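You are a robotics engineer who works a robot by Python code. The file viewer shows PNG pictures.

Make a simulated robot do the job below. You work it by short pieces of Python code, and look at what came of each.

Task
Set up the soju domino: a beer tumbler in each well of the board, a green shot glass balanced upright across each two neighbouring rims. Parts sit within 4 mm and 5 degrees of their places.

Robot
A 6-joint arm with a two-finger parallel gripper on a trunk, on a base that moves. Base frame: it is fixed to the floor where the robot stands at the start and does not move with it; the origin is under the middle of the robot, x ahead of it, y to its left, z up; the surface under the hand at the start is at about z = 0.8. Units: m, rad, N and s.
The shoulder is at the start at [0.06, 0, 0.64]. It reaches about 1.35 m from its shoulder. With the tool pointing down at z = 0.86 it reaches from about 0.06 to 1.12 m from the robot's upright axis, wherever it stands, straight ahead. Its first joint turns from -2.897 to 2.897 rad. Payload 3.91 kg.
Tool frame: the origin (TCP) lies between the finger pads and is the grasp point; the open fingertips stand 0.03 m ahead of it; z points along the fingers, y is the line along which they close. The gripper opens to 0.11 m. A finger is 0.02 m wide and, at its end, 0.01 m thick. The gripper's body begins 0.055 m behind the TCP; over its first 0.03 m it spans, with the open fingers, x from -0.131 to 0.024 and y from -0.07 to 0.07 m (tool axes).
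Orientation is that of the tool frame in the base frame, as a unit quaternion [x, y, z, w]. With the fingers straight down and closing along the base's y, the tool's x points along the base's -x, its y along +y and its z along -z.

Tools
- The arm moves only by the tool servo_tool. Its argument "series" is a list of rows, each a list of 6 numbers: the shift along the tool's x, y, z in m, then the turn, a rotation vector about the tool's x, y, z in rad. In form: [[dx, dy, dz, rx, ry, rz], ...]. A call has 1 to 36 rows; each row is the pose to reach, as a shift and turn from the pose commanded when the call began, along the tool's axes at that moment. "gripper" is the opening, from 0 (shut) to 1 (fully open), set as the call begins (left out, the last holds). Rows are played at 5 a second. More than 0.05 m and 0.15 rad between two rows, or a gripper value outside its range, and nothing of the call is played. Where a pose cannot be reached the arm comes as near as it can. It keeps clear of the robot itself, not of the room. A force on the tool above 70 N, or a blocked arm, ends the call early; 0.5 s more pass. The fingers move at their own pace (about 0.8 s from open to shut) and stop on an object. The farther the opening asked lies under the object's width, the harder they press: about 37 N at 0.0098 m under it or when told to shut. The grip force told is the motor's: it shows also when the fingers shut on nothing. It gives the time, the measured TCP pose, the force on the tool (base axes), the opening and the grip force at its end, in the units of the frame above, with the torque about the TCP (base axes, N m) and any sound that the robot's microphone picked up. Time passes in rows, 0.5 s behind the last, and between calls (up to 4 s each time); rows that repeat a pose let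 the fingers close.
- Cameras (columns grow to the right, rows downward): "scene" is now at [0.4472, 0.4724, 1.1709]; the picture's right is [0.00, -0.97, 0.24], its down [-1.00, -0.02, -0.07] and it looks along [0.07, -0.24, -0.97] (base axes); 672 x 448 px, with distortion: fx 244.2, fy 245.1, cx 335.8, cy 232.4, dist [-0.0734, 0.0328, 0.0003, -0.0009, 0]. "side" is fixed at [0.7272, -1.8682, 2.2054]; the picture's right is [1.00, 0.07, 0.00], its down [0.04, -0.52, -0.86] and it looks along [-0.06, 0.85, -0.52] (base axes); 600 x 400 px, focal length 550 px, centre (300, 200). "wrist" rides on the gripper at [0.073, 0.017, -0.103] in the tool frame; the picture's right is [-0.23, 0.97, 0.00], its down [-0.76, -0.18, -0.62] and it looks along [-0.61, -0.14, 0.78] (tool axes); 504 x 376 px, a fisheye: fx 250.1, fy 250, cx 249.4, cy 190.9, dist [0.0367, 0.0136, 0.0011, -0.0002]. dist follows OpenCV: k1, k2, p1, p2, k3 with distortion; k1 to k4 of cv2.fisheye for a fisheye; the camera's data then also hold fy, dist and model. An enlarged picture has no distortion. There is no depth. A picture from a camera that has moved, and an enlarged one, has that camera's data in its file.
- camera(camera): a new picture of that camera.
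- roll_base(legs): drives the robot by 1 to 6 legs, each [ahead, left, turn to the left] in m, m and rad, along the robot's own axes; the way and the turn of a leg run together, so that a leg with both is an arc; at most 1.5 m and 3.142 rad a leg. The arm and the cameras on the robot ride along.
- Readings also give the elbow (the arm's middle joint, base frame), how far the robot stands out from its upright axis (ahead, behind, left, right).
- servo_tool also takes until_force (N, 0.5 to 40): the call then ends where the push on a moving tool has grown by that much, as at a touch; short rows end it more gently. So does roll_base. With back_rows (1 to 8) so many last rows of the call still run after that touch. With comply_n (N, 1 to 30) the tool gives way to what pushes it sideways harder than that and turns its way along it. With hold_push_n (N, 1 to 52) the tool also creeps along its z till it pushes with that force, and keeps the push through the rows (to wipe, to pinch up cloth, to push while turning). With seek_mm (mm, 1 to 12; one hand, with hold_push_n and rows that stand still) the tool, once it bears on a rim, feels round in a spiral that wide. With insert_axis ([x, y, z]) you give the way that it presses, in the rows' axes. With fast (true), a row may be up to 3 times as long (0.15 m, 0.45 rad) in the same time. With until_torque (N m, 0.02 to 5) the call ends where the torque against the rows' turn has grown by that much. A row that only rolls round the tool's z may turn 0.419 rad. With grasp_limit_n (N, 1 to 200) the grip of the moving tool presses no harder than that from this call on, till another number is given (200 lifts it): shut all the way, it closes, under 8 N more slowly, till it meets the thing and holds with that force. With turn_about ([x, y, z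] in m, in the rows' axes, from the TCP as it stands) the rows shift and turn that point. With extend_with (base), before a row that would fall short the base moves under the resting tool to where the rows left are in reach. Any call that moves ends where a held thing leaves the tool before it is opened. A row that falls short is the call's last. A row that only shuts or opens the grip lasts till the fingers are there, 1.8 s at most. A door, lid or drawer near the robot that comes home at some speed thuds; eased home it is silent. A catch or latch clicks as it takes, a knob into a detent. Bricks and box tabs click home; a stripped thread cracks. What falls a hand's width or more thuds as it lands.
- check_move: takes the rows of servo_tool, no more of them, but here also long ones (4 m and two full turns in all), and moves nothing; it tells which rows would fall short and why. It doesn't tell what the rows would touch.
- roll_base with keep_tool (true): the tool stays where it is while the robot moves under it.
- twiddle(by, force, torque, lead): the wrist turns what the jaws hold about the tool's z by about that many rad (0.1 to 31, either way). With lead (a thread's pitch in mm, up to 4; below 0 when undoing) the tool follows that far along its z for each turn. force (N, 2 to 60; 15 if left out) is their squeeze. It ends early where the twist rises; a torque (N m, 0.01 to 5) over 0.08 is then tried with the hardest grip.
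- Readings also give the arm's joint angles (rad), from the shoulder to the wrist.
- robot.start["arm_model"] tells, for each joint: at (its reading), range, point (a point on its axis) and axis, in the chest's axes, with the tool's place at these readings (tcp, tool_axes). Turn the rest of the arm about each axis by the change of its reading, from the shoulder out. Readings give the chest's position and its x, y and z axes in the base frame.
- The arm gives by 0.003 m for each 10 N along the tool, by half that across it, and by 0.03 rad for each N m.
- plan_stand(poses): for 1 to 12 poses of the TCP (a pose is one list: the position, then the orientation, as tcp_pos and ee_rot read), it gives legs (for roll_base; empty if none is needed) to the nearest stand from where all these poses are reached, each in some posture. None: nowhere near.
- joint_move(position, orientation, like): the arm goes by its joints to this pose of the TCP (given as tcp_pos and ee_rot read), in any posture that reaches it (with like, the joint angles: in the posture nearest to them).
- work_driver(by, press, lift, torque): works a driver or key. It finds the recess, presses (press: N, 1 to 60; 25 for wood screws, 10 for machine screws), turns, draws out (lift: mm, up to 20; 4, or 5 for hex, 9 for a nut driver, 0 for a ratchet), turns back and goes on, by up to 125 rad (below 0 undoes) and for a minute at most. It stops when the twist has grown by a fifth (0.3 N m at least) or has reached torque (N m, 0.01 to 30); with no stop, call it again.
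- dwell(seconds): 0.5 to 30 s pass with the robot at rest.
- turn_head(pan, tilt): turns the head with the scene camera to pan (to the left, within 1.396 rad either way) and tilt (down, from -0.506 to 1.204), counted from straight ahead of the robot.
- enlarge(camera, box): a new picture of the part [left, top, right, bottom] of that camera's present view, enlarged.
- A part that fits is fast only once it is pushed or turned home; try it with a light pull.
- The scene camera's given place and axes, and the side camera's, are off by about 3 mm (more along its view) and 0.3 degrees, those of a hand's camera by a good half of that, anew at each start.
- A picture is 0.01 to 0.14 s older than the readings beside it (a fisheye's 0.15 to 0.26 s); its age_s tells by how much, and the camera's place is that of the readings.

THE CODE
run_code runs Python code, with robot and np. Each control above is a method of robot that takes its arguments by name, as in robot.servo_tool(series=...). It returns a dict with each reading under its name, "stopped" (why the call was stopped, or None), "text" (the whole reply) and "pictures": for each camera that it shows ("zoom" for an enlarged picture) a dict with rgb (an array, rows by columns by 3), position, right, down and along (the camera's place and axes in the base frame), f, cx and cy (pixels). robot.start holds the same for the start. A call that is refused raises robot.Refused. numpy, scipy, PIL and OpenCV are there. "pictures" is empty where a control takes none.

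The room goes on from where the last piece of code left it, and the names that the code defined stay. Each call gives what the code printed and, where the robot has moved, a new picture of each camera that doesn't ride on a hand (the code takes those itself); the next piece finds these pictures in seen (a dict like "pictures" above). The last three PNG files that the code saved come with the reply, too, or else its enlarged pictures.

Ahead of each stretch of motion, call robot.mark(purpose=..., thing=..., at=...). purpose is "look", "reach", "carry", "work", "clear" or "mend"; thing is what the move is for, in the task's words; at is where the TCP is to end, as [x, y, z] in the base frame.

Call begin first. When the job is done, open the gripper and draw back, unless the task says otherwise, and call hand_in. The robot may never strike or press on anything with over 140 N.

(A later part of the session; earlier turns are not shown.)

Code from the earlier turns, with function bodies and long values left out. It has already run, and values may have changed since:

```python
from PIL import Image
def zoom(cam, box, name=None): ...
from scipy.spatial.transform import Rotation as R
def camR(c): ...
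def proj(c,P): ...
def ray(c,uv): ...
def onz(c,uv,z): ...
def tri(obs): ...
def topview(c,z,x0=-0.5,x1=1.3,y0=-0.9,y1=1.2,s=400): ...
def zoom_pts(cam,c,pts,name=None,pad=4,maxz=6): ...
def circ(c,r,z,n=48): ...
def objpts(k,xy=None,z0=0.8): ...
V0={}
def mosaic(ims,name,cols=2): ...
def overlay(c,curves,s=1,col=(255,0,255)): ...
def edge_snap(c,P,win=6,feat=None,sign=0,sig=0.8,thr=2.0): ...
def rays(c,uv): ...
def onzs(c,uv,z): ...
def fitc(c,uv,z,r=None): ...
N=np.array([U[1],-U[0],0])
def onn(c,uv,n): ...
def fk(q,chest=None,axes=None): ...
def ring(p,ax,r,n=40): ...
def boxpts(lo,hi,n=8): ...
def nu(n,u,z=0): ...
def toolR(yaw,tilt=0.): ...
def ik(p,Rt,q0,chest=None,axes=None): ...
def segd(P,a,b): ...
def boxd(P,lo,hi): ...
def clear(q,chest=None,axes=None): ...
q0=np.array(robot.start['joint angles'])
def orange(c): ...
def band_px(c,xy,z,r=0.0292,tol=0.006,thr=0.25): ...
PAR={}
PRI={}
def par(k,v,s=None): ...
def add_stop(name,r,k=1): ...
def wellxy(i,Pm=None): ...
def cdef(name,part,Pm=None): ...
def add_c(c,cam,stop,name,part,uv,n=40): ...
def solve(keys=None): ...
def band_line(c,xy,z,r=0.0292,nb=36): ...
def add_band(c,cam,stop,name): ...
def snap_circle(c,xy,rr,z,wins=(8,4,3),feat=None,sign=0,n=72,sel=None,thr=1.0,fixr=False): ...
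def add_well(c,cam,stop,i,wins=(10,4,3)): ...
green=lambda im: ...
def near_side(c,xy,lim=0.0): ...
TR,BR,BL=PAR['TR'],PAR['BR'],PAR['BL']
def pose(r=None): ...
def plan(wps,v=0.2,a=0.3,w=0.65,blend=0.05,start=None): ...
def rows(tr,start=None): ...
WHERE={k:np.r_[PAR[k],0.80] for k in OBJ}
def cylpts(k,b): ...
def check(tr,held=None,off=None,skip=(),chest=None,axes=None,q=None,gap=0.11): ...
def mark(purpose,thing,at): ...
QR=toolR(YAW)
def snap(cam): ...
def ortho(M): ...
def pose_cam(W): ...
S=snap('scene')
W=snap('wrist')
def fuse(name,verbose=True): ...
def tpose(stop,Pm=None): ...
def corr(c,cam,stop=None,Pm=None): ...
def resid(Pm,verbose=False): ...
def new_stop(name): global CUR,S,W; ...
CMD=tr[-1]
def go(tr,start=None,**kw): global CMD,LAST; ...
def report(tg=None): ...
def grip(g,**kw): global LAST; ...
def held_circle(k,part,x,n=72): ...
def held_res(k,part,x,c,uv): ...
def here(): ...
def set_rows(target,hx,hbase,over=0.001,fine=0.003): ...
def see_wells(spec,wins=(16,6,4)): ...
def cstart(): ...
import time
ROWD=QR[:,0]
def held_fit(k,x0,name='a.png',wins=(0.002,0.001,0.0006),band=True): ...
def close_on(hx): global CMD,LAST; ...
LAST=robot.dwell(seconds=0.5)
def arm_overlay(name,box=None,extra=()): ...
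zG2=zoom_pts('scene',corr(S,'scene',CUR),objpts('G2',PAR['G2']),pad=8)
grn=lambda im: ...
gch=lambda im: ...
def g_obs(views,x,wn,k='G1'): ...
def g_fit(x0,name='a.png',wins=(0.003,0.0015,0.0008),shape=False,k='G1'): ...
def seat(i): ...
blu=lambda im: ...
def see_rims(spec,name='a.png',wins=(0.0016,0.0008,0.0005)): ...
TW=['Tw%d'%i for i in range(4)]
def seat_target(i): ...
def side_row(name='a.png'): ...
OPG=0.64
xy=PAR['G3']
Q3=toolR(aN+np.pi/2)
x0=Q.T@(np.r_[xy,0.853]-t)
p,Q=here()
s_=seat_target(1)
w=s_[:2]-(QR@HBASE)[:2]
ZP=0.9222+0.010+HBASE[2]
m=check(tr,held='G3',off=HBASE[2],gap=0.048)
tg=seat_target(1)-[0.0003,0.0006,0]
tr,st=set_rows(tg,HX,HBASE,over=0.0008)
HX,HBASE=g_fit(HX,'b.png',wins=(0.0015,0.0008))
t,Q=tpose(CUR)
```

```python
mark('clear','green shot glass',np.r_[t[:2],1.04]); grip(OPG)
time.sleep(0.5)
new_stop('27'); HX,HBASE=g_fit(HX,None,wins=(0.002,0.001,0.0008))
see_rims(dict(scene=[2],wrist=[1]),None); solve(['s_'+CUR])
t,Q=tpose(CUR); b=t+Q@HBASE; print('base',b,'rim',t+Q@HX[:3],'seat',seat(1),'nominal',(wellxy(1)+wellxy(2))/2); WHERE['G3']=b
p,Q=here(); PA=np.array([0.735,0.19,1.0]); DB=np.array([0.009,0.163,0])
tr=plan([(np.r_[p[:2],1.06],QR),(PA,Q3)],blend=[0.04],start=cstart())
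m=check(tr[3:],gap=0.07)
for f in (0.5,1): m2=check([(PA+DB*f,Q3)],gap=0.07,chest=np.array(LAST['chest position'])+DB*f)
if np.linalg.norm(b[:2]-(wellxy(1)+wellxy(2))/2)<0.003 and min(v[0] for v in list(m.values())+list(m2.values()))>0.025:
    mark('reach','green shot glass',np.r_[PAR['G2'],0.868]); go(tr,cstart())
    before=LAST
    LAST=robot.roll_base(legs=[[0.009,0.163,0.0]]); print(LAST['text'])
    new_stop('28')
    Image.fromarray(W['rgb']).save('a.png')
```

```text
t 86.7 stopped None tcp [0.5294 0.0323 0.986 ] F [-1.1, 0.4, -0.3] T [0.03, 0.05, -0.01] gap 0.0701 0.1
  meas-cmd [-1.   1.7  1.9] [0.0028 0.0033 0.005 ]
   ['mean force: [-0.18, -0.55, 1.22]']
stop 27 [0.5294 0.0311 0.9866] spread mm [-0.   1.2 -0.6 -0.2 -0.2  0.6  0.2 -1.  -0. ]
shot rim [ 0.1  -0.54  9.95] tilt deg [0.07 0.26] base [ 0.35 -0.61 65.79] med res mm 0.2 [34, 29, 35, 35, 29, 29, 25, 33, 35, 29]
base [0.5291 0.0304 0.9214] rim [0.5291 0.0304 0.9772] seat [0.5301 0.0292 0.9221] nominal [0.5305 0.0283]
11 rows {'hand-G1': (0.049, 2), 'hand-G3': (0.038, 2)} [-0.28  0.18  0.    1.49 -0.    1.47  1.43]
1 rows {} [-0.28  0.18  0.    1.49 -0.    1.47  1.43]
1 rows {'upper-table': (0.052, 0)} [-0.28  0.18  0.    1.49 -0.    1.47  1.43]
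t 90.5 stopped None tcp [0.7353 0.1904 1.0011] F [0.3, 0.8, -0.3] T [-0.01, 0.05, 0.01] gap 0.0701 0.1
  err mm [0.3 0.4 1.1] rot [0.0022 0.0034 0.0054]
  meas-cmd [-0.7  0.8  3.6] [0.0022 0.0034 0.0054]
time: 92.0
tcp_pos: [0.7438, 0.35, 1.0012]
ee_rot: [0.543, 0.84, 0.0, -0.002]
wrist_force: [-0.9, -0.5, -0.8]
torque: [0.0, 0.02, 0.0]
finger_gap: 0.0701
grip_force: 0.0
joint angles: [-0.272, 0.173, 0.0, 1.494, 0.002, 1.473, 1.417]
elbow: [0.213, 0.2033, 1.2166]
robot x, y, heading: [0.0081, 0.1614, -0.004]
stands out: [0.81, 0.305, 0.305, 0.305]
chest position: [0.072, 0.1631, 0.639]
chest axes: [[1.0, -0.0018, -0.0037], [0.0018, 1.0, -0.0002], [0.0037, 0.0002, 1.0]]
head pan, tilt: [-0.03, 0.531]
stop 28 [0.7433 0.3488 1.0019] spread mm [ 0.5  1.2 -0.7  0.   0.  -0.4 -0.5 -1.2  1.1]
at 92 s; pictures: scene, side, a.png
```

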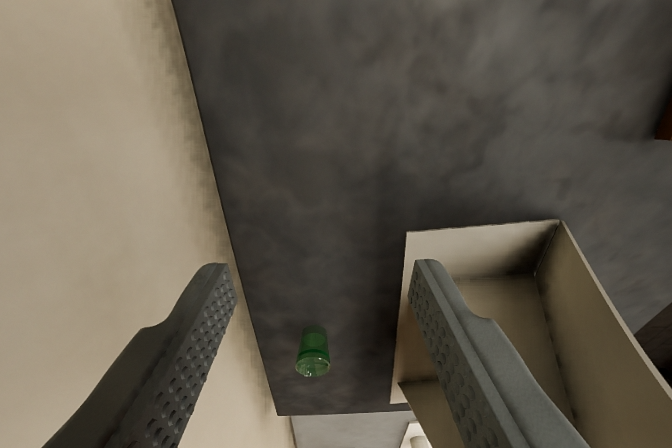

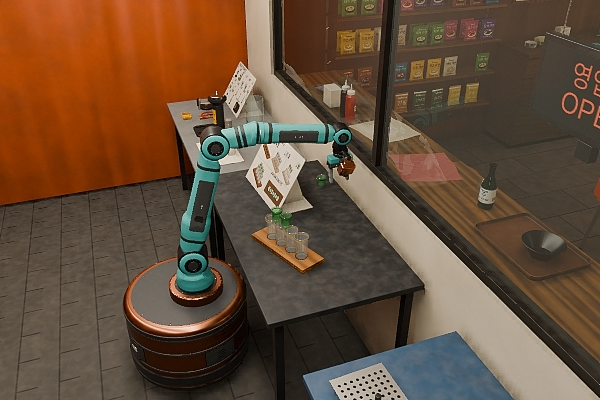

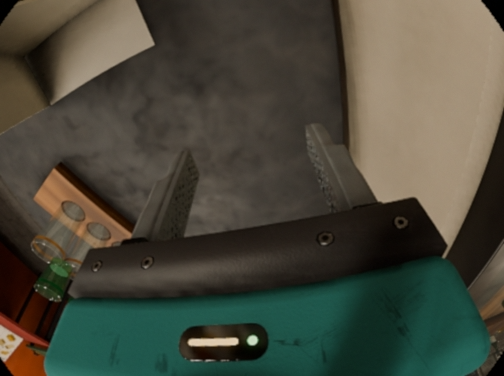

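```python
new_stop('28')
Sc,Wc=corr(S,'scene',CUR),corr(W,'wrist',CUR)
z1=corr(zoom_pts('scene',Sc,objpts('G2',PAR['G2']),pad=8),'scene',CUR)
z2=corr(zoom_pts('scene',Sc,PAR['BR'][None]),'scene',CUR)
z3=corr(zoom_pts('wrist',Wc,np.vstack([circ(*cdef('well',0)),circ(*cdef('Tw0','rim'))]),pad=6),'wrist',CUR)
z4=corr(zG2,'scene','16')
gc=[circ(PAR['G2'],0.0239,0.853),circ(PAR['G2'],0.0192,0.7972)]
mosaic([overlay(z1,gc),overlay(z2,[np.linspace(BR,TR,100),np.linspace(BR,BL,100)]),overlay(z3,[circ(*cdef('well',0)),circ(*cdef('well',1)),circ(*cdef('Tw0','rim'))]),overlay(z4,gc)],'a.png')
dR=R.from_rotvec([0,0,-0.002]).as_matrix()
print(R.from_matrix(here()[1]@CMD[1].T).as_rotvec())
CMD=(here()[0]-[0,0,0.004],dR@CMD[1])
xy=PAR['G2']
tr=plan([(np.r_[xy,0.95],Q3),(np.r_[xy,0.867],Q3)],blend=[0.05],start=cstart())
m=check(tr,skip=['G2'],gap=0.07); print(robot.check_move(series=rows(tr,cstart()))['text'])
arm_overlay('b.png',extra=[np.linspace(TR,TR+BL-BR,30)])
c=zoom('side',[130,180,310,300],'c.png')
```

```text
stop 28 [0.7433 0.3488 1.0019] spread mm [ 0.5  1.2 -0.7  0.   0.  -0.4 -0.5 -1.2  1.1]
[0.0016 0.0026 0.0007]
14 rows {'fore-card': (0.015, 13), 'upper-table': (0.036, 12), 'wall': (0.051, 13)} [-0.64  0.26  0.    1.64 -0.    1.25  1.79]
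every row is in reach
[0.2148 0.2014 1.2152] [0.213, 0.2033, 1.2166]
at 92 s; pictures: scene, side, a.png, b.png, c.png
```

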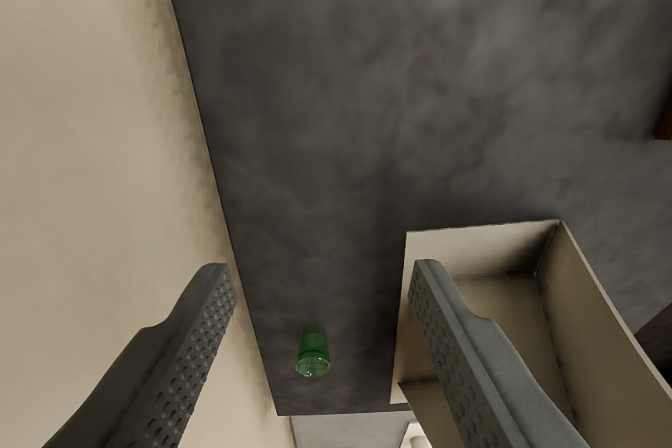

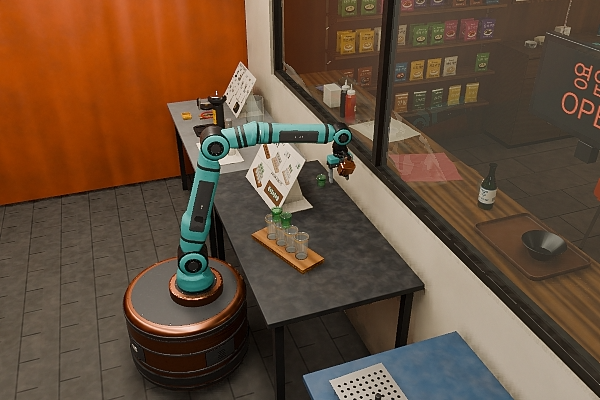

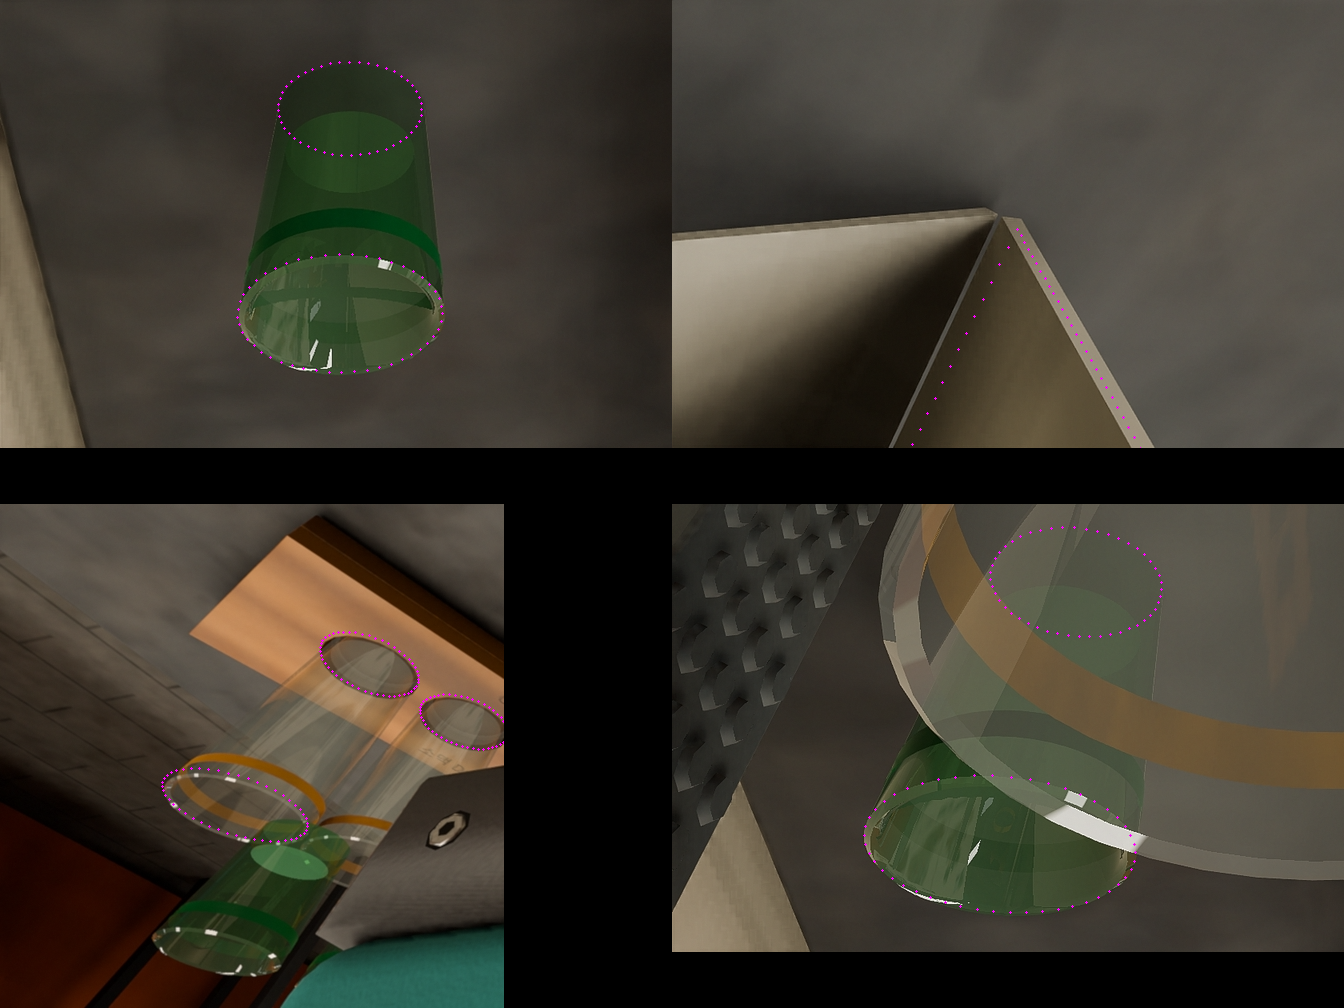

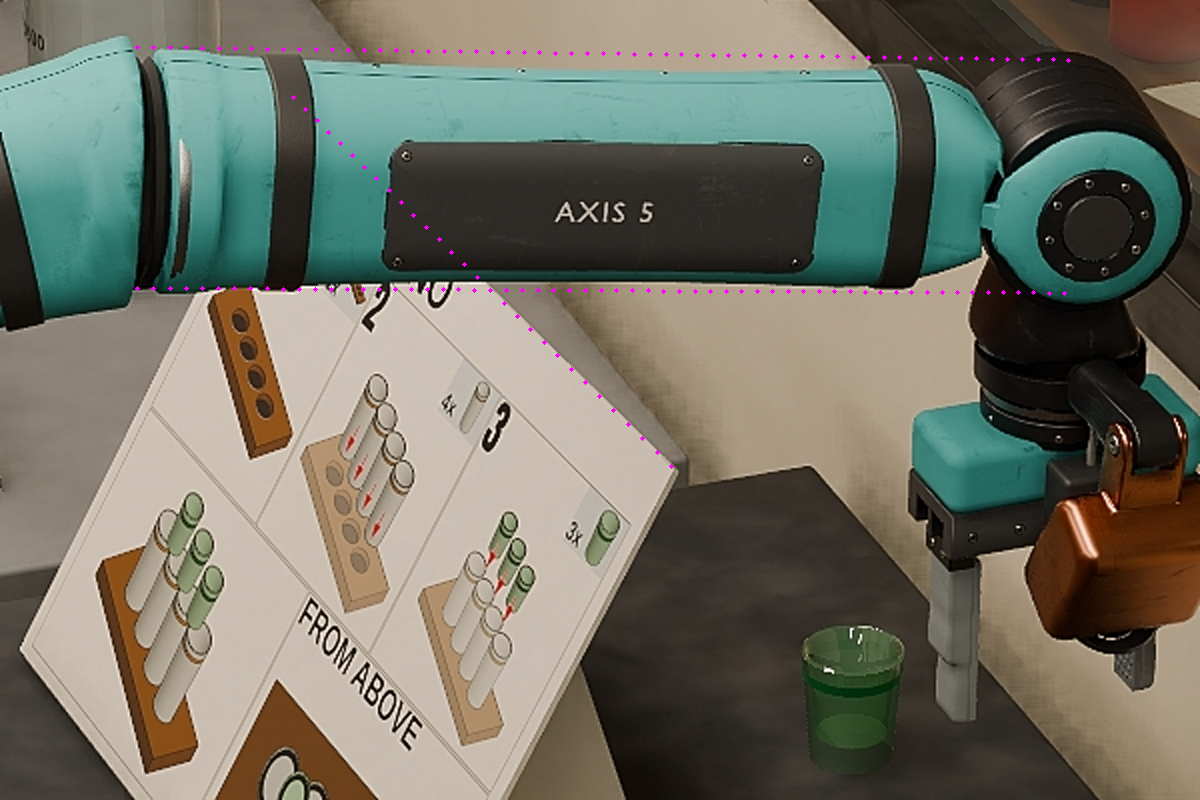

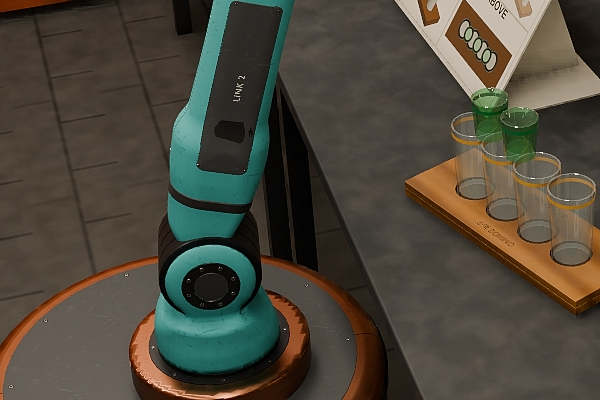

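```python
tr=plan([(np.r_[xy,0.95],Q3),(np.r_[xy,0.867],Q3)],blend=[0.05],a=0.2,start=cstart())
mark('reach','green shot glass',tr[-1][0]); go(tr,cstart())
time.sleep(0.3); new_stop('29'); t,Q=tpose(CUR); x0=Q.T@(np.r_[xy,0.853]-t); print(x0)
HX,HBASE=g_fit(np.r_[x0,0,0])
arm_overlay('b.png',extra=[np.linspace(TR,TR+BL-BR,30),np.linspace(TR,BR,30)])
```

```text
t 95.5 stopped None tcp [0.6549 0.5967 0.8647] F [-0.3, 0.6, 0.1] T [-0.03, 0.01, -0.01] gap 0.0701 0.0
  err mm [-0.9  1.1 -2.3] rot [0.0005 0.0044 0.0026]
  meas-cmd [-0.9  1.1  1.7] [0.0005 0.0044 0.0026]
stop 29 [0.6544 0.5963 0.8661] spread mm [ 0.5  0.4 -1.4 -0.   0.3  0.1 -0.5 -0.7  1.3]
[-0.0012  0.001   0.0131]
shot rim [-0.83  1.03 14.41] tilt deg [ 0.11 -0.14] base [-0.97  0.92 70.25] med res mm 0.157 [34, 30, 34, 35, 29, 29, 34, 33, 35, 35]
[0.2263 0.2789 1.2018] [0.2215, 0.2763, 1.2056]
at 96 s; pictures: scene, side, a.png, b.png
```

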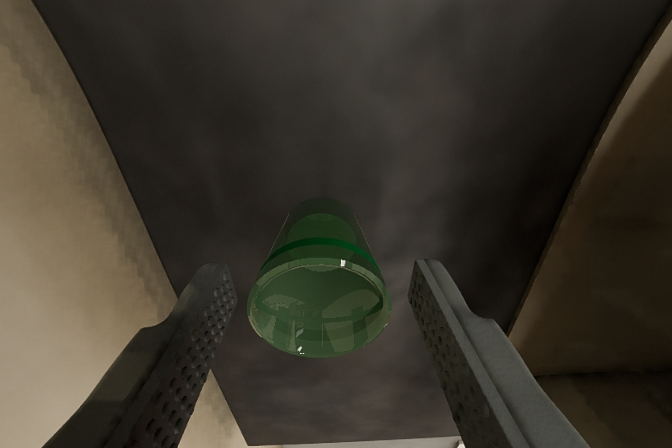

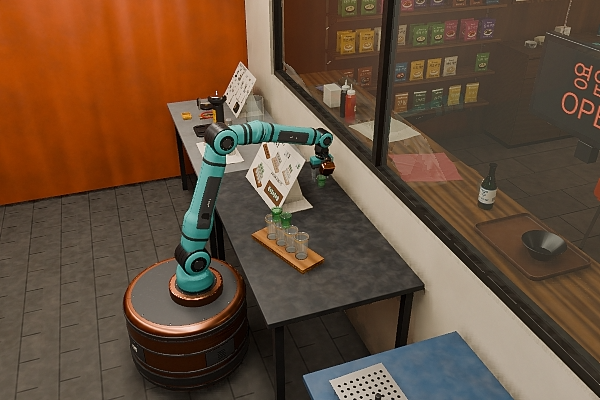

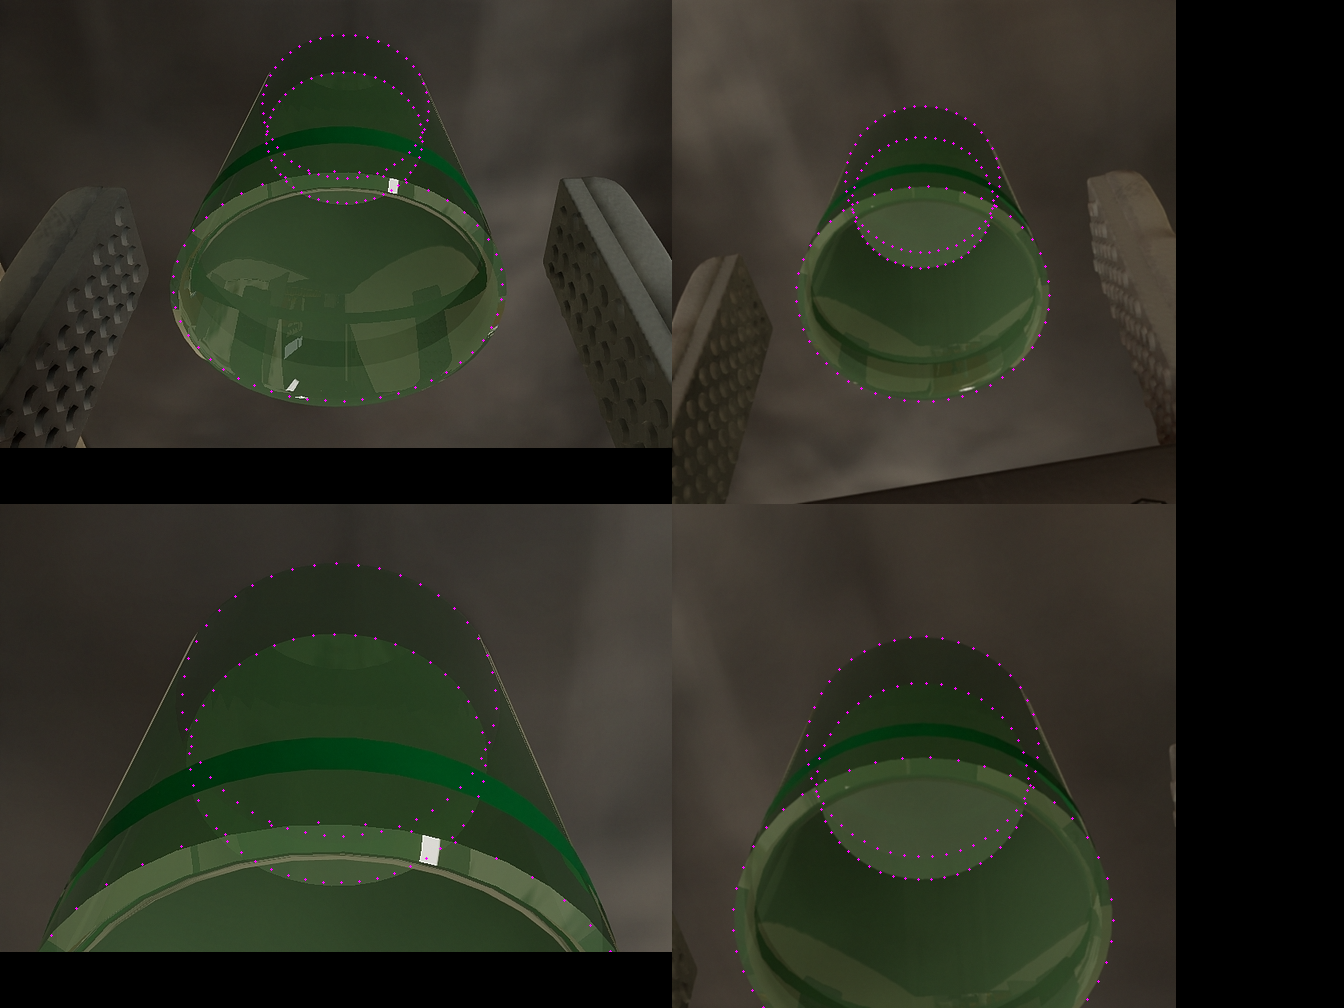

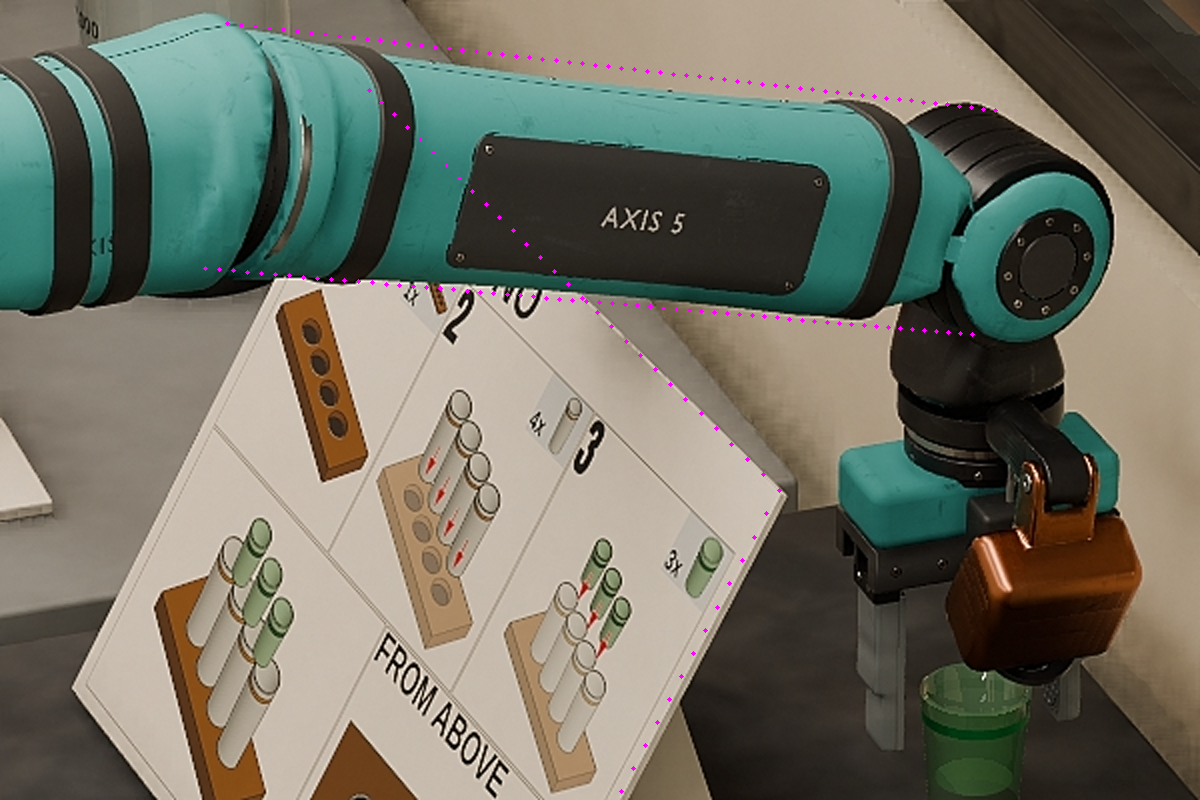

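```python
mark('reach','green shot glass',here()[0]); grip(0.0)
p,Q=here(); s_=seat_target(2); w=s_[:2]-(QR@HBASE)[:2]*0.5; ZP=0.9222+0.011+HBASE[2]
tr=plan([(np.r_[p[:2],0.965],Q3),(np.r_[0.745,0.30,1.02],Q3),(np.r_[w,1.055]+np.r_[0.055,0.11,0],QR),(np.r_[w,1.055]-ROWD*0.002,QR),(np.r_[w,ZP],QR)],blend=[0.06,0.12,0.06,0.038],start=cstart())
m=check(tr,held='G2',off=HBASE[2],gap=0.048)
if 0.045<LAST['finger_gap']<0.050 and LAST['grip_force']>12 and min(v[0] for v in m.values())>0.009:
    mark('carry','green shot glass',np.r_[w,ZP-0.011]); go(tr,cstart())
    time.sleep(0.5); new_stop('30'); HX[1]=0.0002; HX,HBASE=g_fit(HX,'b.png')
    PRI['s_30']=(np.zeros(6),np.array([.002]*3+[.002]*3))
    see_wells(dict(scene=[3]),wins=(16,6,3)); solve(['s_'+CUR])
    see_rims(dict(scene=[3],wrist=[2,3]))
    solve(['s_'+CUR,'s_25','s_21','board']+TW); resid(PAR,CUR)
    for i,k in enumerate(TW): print(k,PAR[k],np.round((PAR[k][:2]-wellxy(i))*1e3,1))
    t,Q=tpose(CUR); print('base',t+Q@HBASE,'rim',t+Q@HX[:3],'seat',seat(2),seat_target(2),PAR['s_'+CUR])
```

```text
t 97.1 stopped None tcp [0.6543 0.5972 0.8664] F [0.0, -0.9, 1.5] T [0.03, 0.0, -0.02] gap 0.0465 17.4
  meas-cmd [-1.5  1.6  3.4] [-0.0017  0.0011  0.0026]
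   ['mean force: [-0.03, 0.04, -0.05]']
25 rows {'fore-card': (0.019, 0), 'upper-table': (0.039, 0), 'wall': (0.052, 2), 'hand-T1': (0.051, 24), 'hand-T4': (0.051, 24), 'hand-G3': (0.03, 24), 'held-T1': (0.013, 24), 'held-T3': (0.046, 24), 'held-T4': (0.013, 24), 'held-G3': (0.018, 24)} [ 0.33 -0.1   0.    1.8  -0.    1.44  0.44]
t 103.2 stopped None tcp [ 0.5795 -0.0152  1.0036] F [0.3, 0.1, -0.4] T [0.03, 0.03, 0.0] gap 0.0465 16.7
  err mm [4.7 0.  0.2] rot [0.0026 0.0011 0.0032]
  meas-cmd [3.3 0.7 3.2] [0.0026 0.0011 0.0032]
stop 30 [ 0.5786 -0.016   1.0036] spread mm [ 0.9  0.8 -0.   0.  -0.1  0.  -0.9 -0.7 -0. ]
shot rim [-1.66  0.2  12.9 ] tilt deg [-0.4   0.08] base [-1.58  0.58 68.74] med res mm 0.109 [33, 30, 34, 35, 29, 29, 26, 34, 35, 34]
scene 30 well 3 72 mean 0.11 rms 0.19 mm
scene 30 Tw3 rim 64 mean 0.33 rms 0.46 mm
wrist 30 Tw2 rim 66 mean 0.12 rms 0.19 mm
wrist 30 Tw3 rim 41 mean -0.02 rms 0.30 mm
Tw0 [0.4639 0.0949 0.8115] [1.1 0.7]
Tw1 [0.5078 0.0515 0.8118] [-0.1  1.2]
Tw2 [0.5524 0.0069 0.8109] [-0.7  0.6]
Tw3 [ 0.5983 -0.0366  0.811 ] [0.1 1.1]
base [ 0.58   -0.0174  0.9355] rim [ 0.5798 -0.0181  0.9913] seat [ 0.5753 -0.0149  0.9218] [ 0.5754 -0.0153  0.9218] [-0.0001 -0.0012  0.0006  0.0039 -0.001   0.0038]
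at 103 s; pictures: scene, side, b.png, a.png
```

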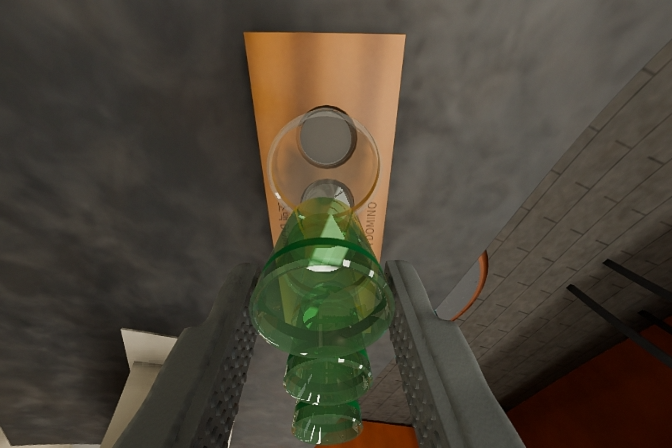

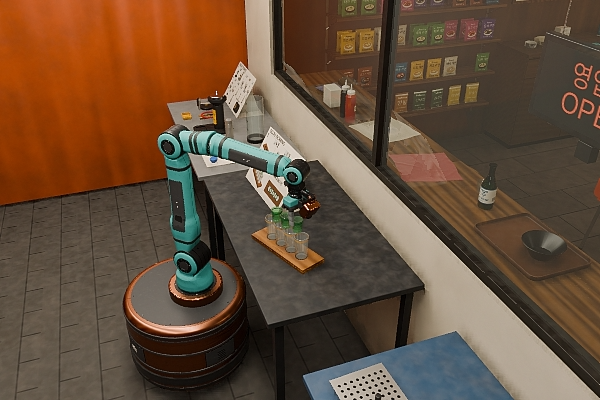

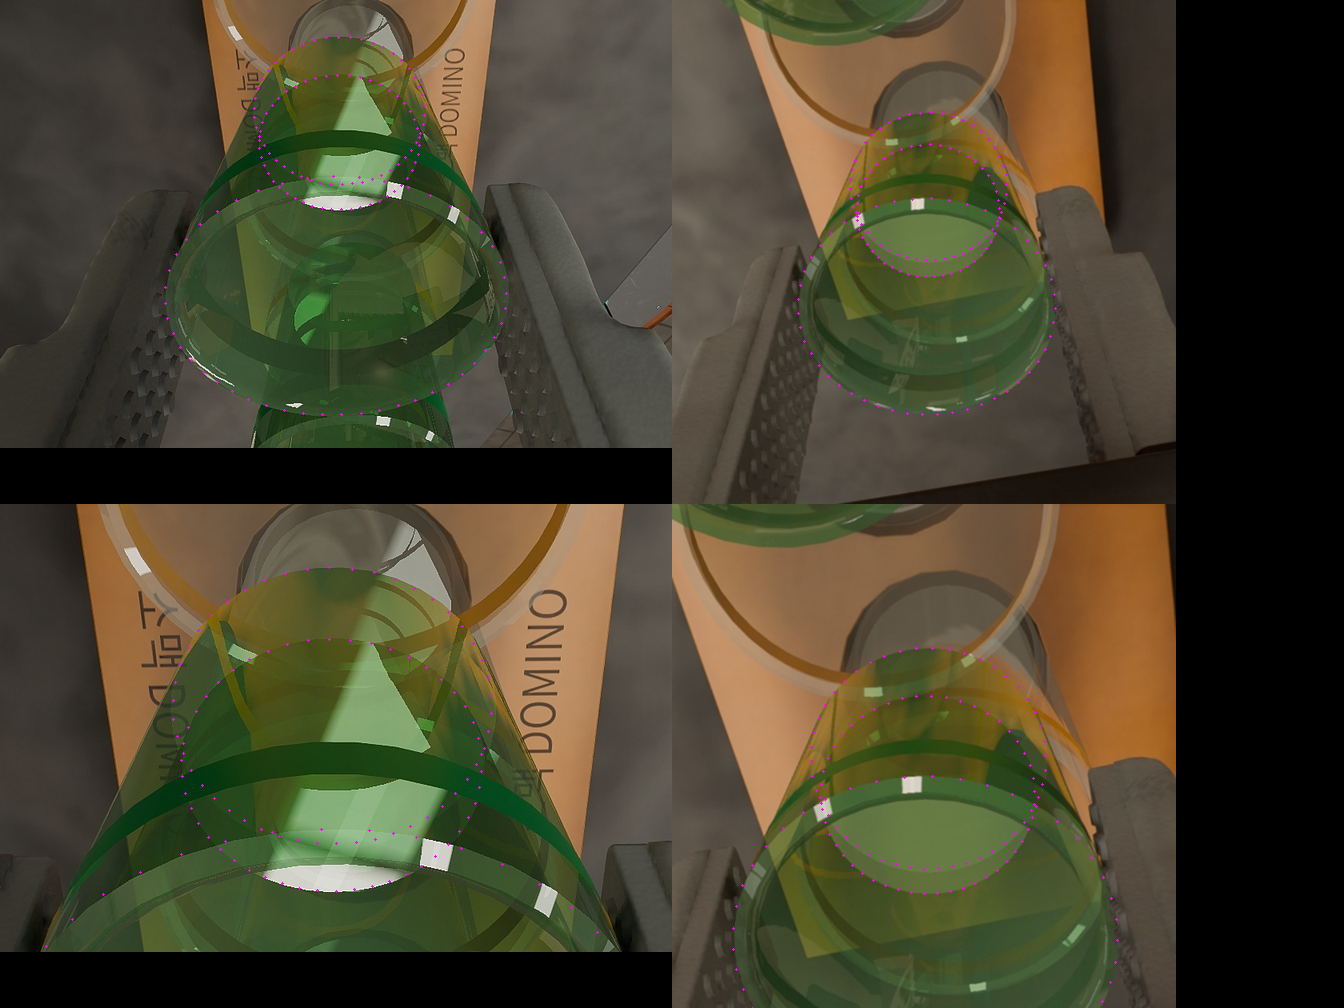

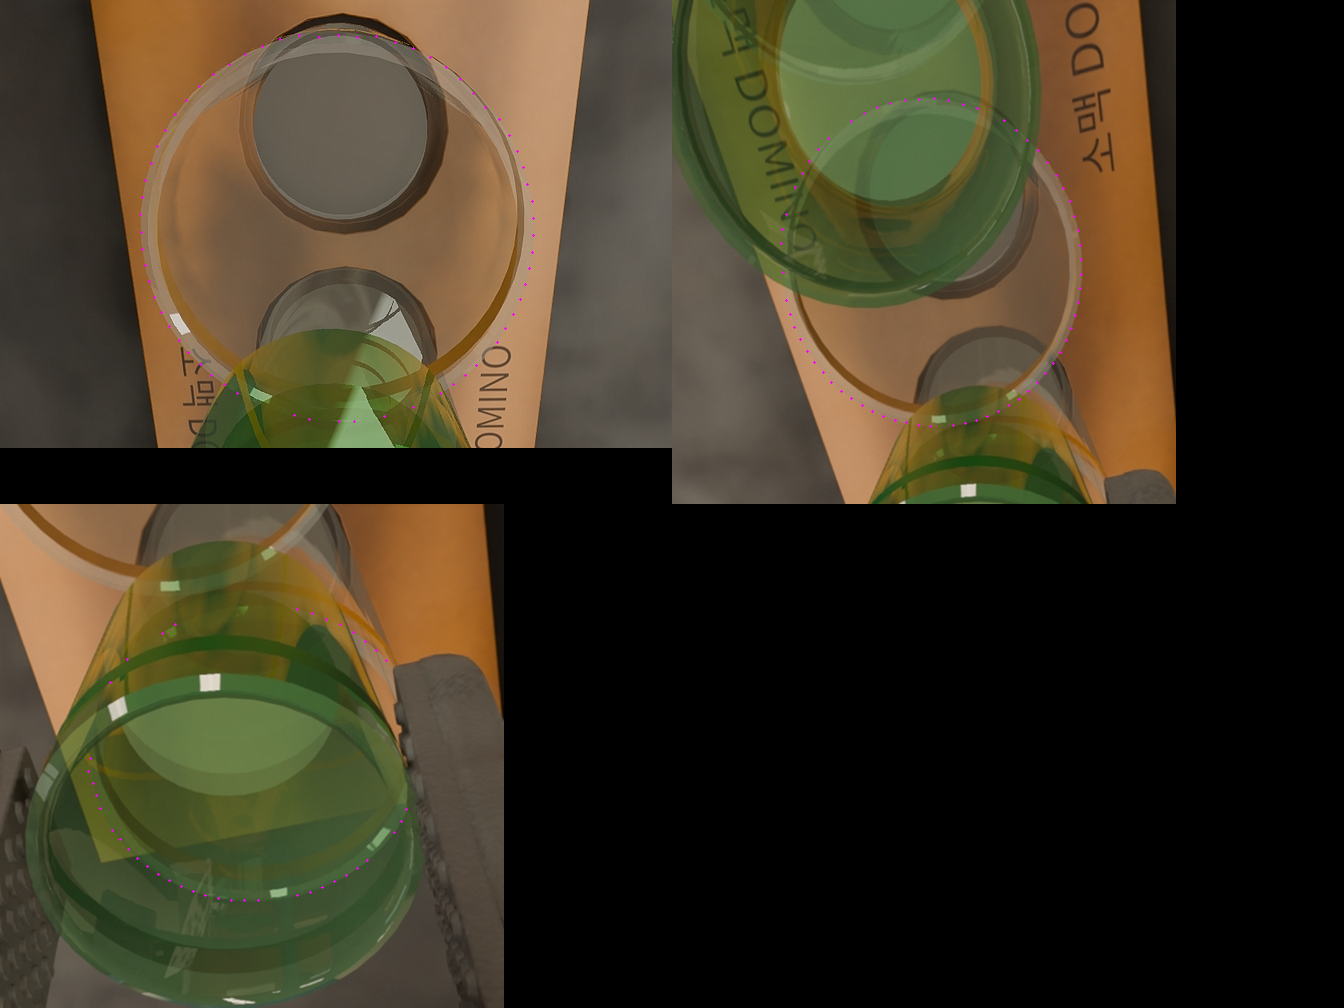

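```python
tg=seat_target(2)+[0.0005,-0.0011,0]; tg[2]=0.9221
tr,st=set_rows(tg,HX,HBASE,over=0.0008)
mark('carry','green shot glass',tr[-1][0]); go(tr,st,until_force=3)
time.sleep(0.5); new_stop('31'); HX,HBASE=g_fit(HX,'b.png',wins=(0.0015,0.0008))
PRI['s_31']=(PAR['s_30'].copy(),np.array([.001]*3+[.0015]*3)); PAR['s_31']=PAR['s_30'].copy()
see_rims(dict(scene=[3],wrist=[2]),None); solve(['s_'+CUR]); resid(PAR,CUR)
t,Q=tpose(CUR); print('base',t+Q@HBASE,'rim',t+Q@HX[:3],'seat',seat(2),'nominal',(wellxy(3)+wellxy(2))/2,PAR['s_'+CUR])
side_row()
```

```text
correction mm [ -4.1   1.  -13.4] turn [-0.0132  0.0033  0.    ] 10 rows
t 105.5 stopped None tcp [ 0.5744 -0.0125  0.989 ] F [-0.2, -0.4, 1.9] T [-0.05, 0.0, 0.02] gap 0.0465 17.7
  err mm [-0.3  2.8 -1. ] rot [-0.0003 -0.0034 -0.0033]
  meas-cmd [2.  1.6 2.9] [ 0.0069 -0.003   0.0032]
stop 31 [ 0.5742 -0.0129  0.9899] spread mm [ 0.2  0.4 -0.9  0.3  0.1  0.2 -0.5 -0.4  0.7]
shot rim [-1.65  0.22 12.9 ] tilt deg [-0.39  0.07] base [-1.58  0.61 68.74] med res mm 0.098 [34, 30, 35, 35, 30, 29, 29, 32, 35, 34]
scene 31 Tw3 rim 66 mean 0.12 rms 0.26 mm
wrist 31 Tw2 rim 63 mean -0.01 rms 0.24 mm
base [ 0.576  -0.0141  0.9215] rim [ 0.5758 -0.0142  0.9773] seat [ 0.5753 -0.0149  0.9218] nominal [ 0.5756 -0.0157] [ 0.0003 -0.0003  0.0003  0.0043 -0.0009  0.0033]
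at 106 s; pictures: scene, side, b.png, a.png
```

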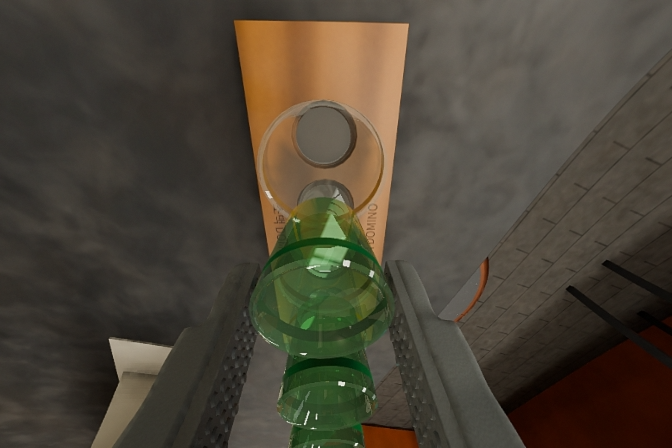

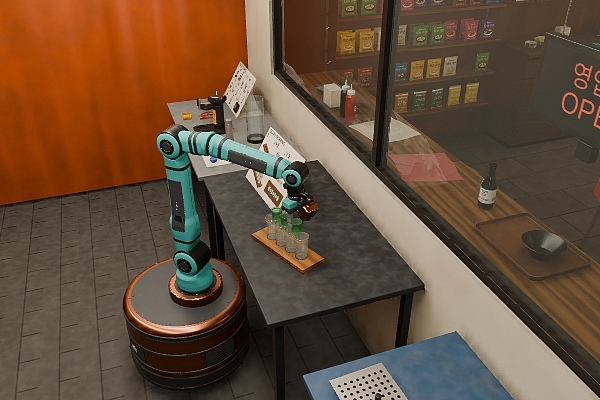

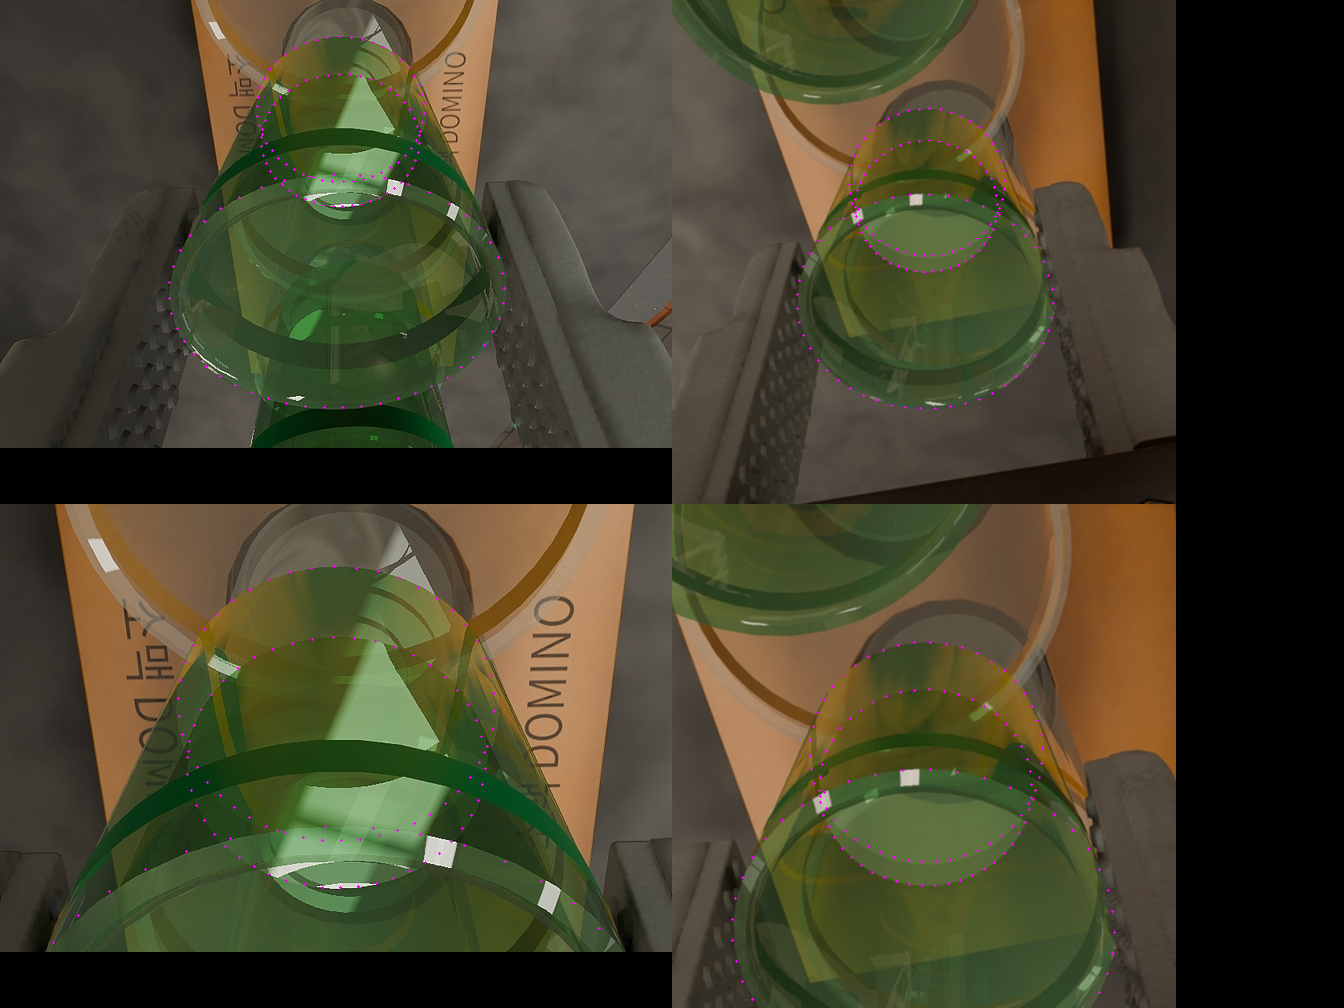

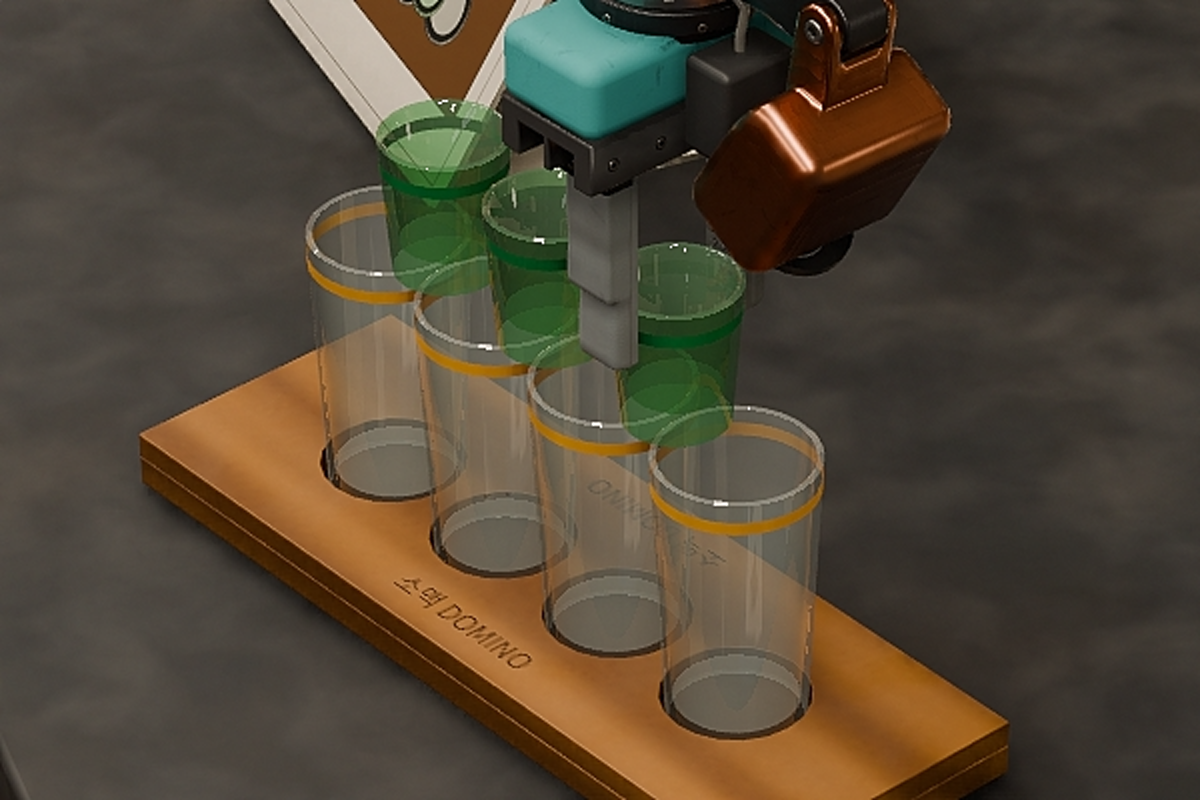

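```python
END=np.array([0.535,0.0,1.14])
mark('clear','green shot glass',END); grip(1.0)
new_stop('32'); p,Q=here(); WHERE['G2']=t+tpose('31')[1]@HBASE
tr=plan([(np.r_[p[:2],1.075],QR),(END,QR)],blend=[0.04],start=cstart())
go(tr,cstart())
```

```text
t 106.3 stopped None tcp [ 0.5757 -0.0126  0.9885] F [-0.3, 0.3, -0.6] T [0.02, 0.04, 0.0] gap 0.1098 0.0
  meas-cmd [3.3 1.5 2.4] [0.0073 0.0033 0.0032]
   ['mean force: [0.08, -0.05, 0.82]']
stop 32 [ 0.5747 -0.0132  0.9884] spread mm [ 1.   0.6  0.1 -0.2  0.1  0.3 -0.8 -0.8 -0.3]
t 108.6 stopped None tcp [ 0.5355 -0.0006  1.1414] F [0.2, 0.4, 0.4] T [0.01, -0.04, 0.0] gap 0.1098 0.0
  err mm [ 0.5 -0.6  1.4] rot [-0.0008 -0.0019  0.0032]
  meas-cmd [2.9 0.3 3.7] [-0.0008 -0.0019  0.0032]
at 109 s; pictures: scene, side
```

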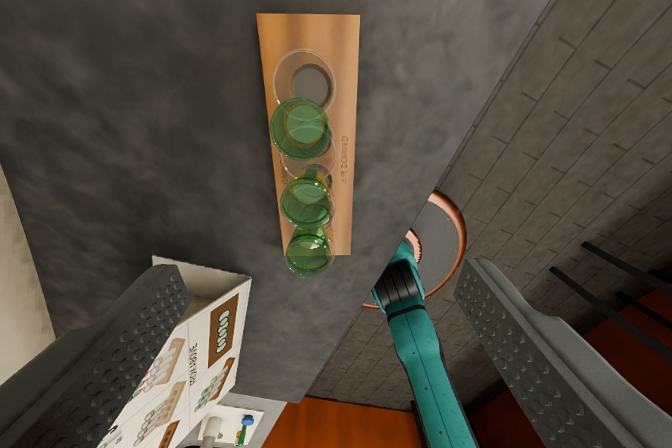

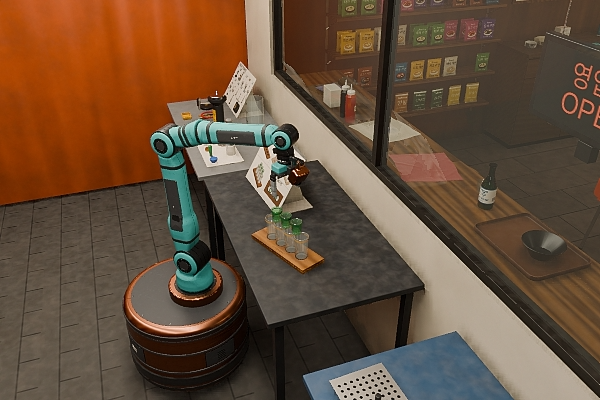

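```python
new_stop('33'); PRI['s_33']=(PAR['s_30'].copy(),np.array([.002]*3+[.003]*3)); PAR['s_33']=PAR['s_30'].copy()
see_wells(dict(scene=[3,2,0],wrist=[0,3]),wins=(10,5,3)); solve(['s_'+CUR])
see_rims(dict(scene=[3,2,1,0],wrist=[0,1,2,3]),None); solve(['s_'+CUR]+TW)
GS=[]; ims=[]
for i,k in enumerate(['G1','G3','G2']):
    nm='Gs%d'%i; par(nm,WHERE[k],[0.01,0.01,0.002]); GS.append(nm)
    for cam,c in (('scene',S),('wrist',W)):
        d=cdef(nm,'rim'); zc=zoom_pts(cam,corr(c,cam,CUR),np.vstack([circ(*d),circ(*cdef(nm,'base'))]),pad=6); cc=corr(zc,cam,CUR)
        sc=cc['f']/((np.r_[d[0],d[2]]-cc['position'])@cc['along']); ns=near_side(cc,d[0],0.2)
        uv,x=snap_circle(cc,*d,[max(wn*sc,2.5) for wn in(0.003,0.001,0.0006)],grn,-1,sel=lambda P:~ns(P),thr=1.0,fixr=True); add_c(zc,cam,CUR,nm,'rim',uv)
solve(['s_'+CUR]+TW+GS); resid(PAR,CUR)
for i,k in enumerate(TW): print('tumbler',i,'off well mm',np.round((PAR[k][:2]-wellxy(i))*1e3,1),'base z',round(PAR[k][2],4))
for i,k in enumerate(GS): print('shot',i,'rim off place mm',np.round((PAR[k][:2]-(wellxy(i)+wellxy(i+1))/2)*1e3,1),'off rims mid',np.round((PAR[k]-seat(i))*1e3,1))
cur=[circ(*cdef(k,'rim')) for k in TW+GS]+[circ(*cdef(k,'base')) for k in GS]
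allp=np.vstack(cur+[circ(*cdef('well',i)) for i in range(4)])
za=zoom_pts('scene',corr(S,'scene',CUR),allp); zb_=zoom_pts('wrist',corr(W,'wrist',CUR),allp)
c=side_row(); cn=zoom('side',[225,120,360,222])
mosaic([overlay(corr(za,'scene',CUR),cur),overlay(corr(zb_,'wrist',CUR),cur),overlay(corr(c,'side'),cur),(cn['rgb']//2+V0['card','side']['rgb']//2)],'b.png')
```

```text
stop 33 [ 0.5352 -0.001   1.1413] spread mm [ 0.3  0.4  0.1 -0.4  0.3 -0.2  0.1 -0.7  0.1]
scene 33 well 3 56 mean 0.29 rms 0.60 mm
scene 33 well 2 39 mean -0.04 rms 0.38 mm
scene 33 well 0 35 mean 0.03 rms 0.39 mm
wrist 33 well 0 17 mean -0.45 rms 0.90 mm
wrist 33 well 3 52 mean 0.22 rms 0.65 mm
scene 33 Tw3 rim 67 mean -0.03 rms 0.65 mm
scene 33 Tw2 rim 67 mean 0.17 rms 0.53 mm
scene 33 Tw1 rim 58 mean 0.14 rms 0.37 mm
scene 33 Tw0 rim 53 mean 0.10 rms 0.35 mm
wrist 33 Tw0 rim 20 mean -0.29 rms 0.39 mm
wrist 33 Tw1 rim 71 mean 0.18 rms 0.58 mm
wrist 33 Tw2 rim 63 mean 0.14 rms 0.41 mm
wrist 33 Tw3 rim 67 mean 0.16 rms 0.62 mm
scene 33 Gs0 rim 40 mean 0.01 rms 0.42 mm
wrist 33 Gs0 rim 13 mean 0.22 rms 0.35 mm
scene 33 Gs1 rim 34 mean 0.03 rms 0.29 mm
wrist 33 Gs1 rim 41 mean 0.00 rms 0.31 mm
scene 33 Gs2 rim 41 mean 0.14 rms 0.32 mm
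wrist 33 Gs2 rim 41 mean -0.02 rms 0.31 mm
tumbler 0 off well mm [1.  0.8] base z 0.8114
tumbler 1 off well mm [-0.2  1.3] base z 0.8118
tumbler 2 off well mm [-0.6  0.6] base z 0.8109
tumbler 3 off well mm [0.3 1. ] base z 0.8111
shot 0 rim off place mm [1.6 0.8] off rims mid [ 1.2 -0.2 -0.3]
shot 1 rim off place mm [-1.3  2.1] off rims mid [-0.9  1.1  0.3]
shot 2 rim off place mm [0.8 1.3] off rims mid [1.  0.6 0.5]
at 109 s; pictures: a.png, b.png
```

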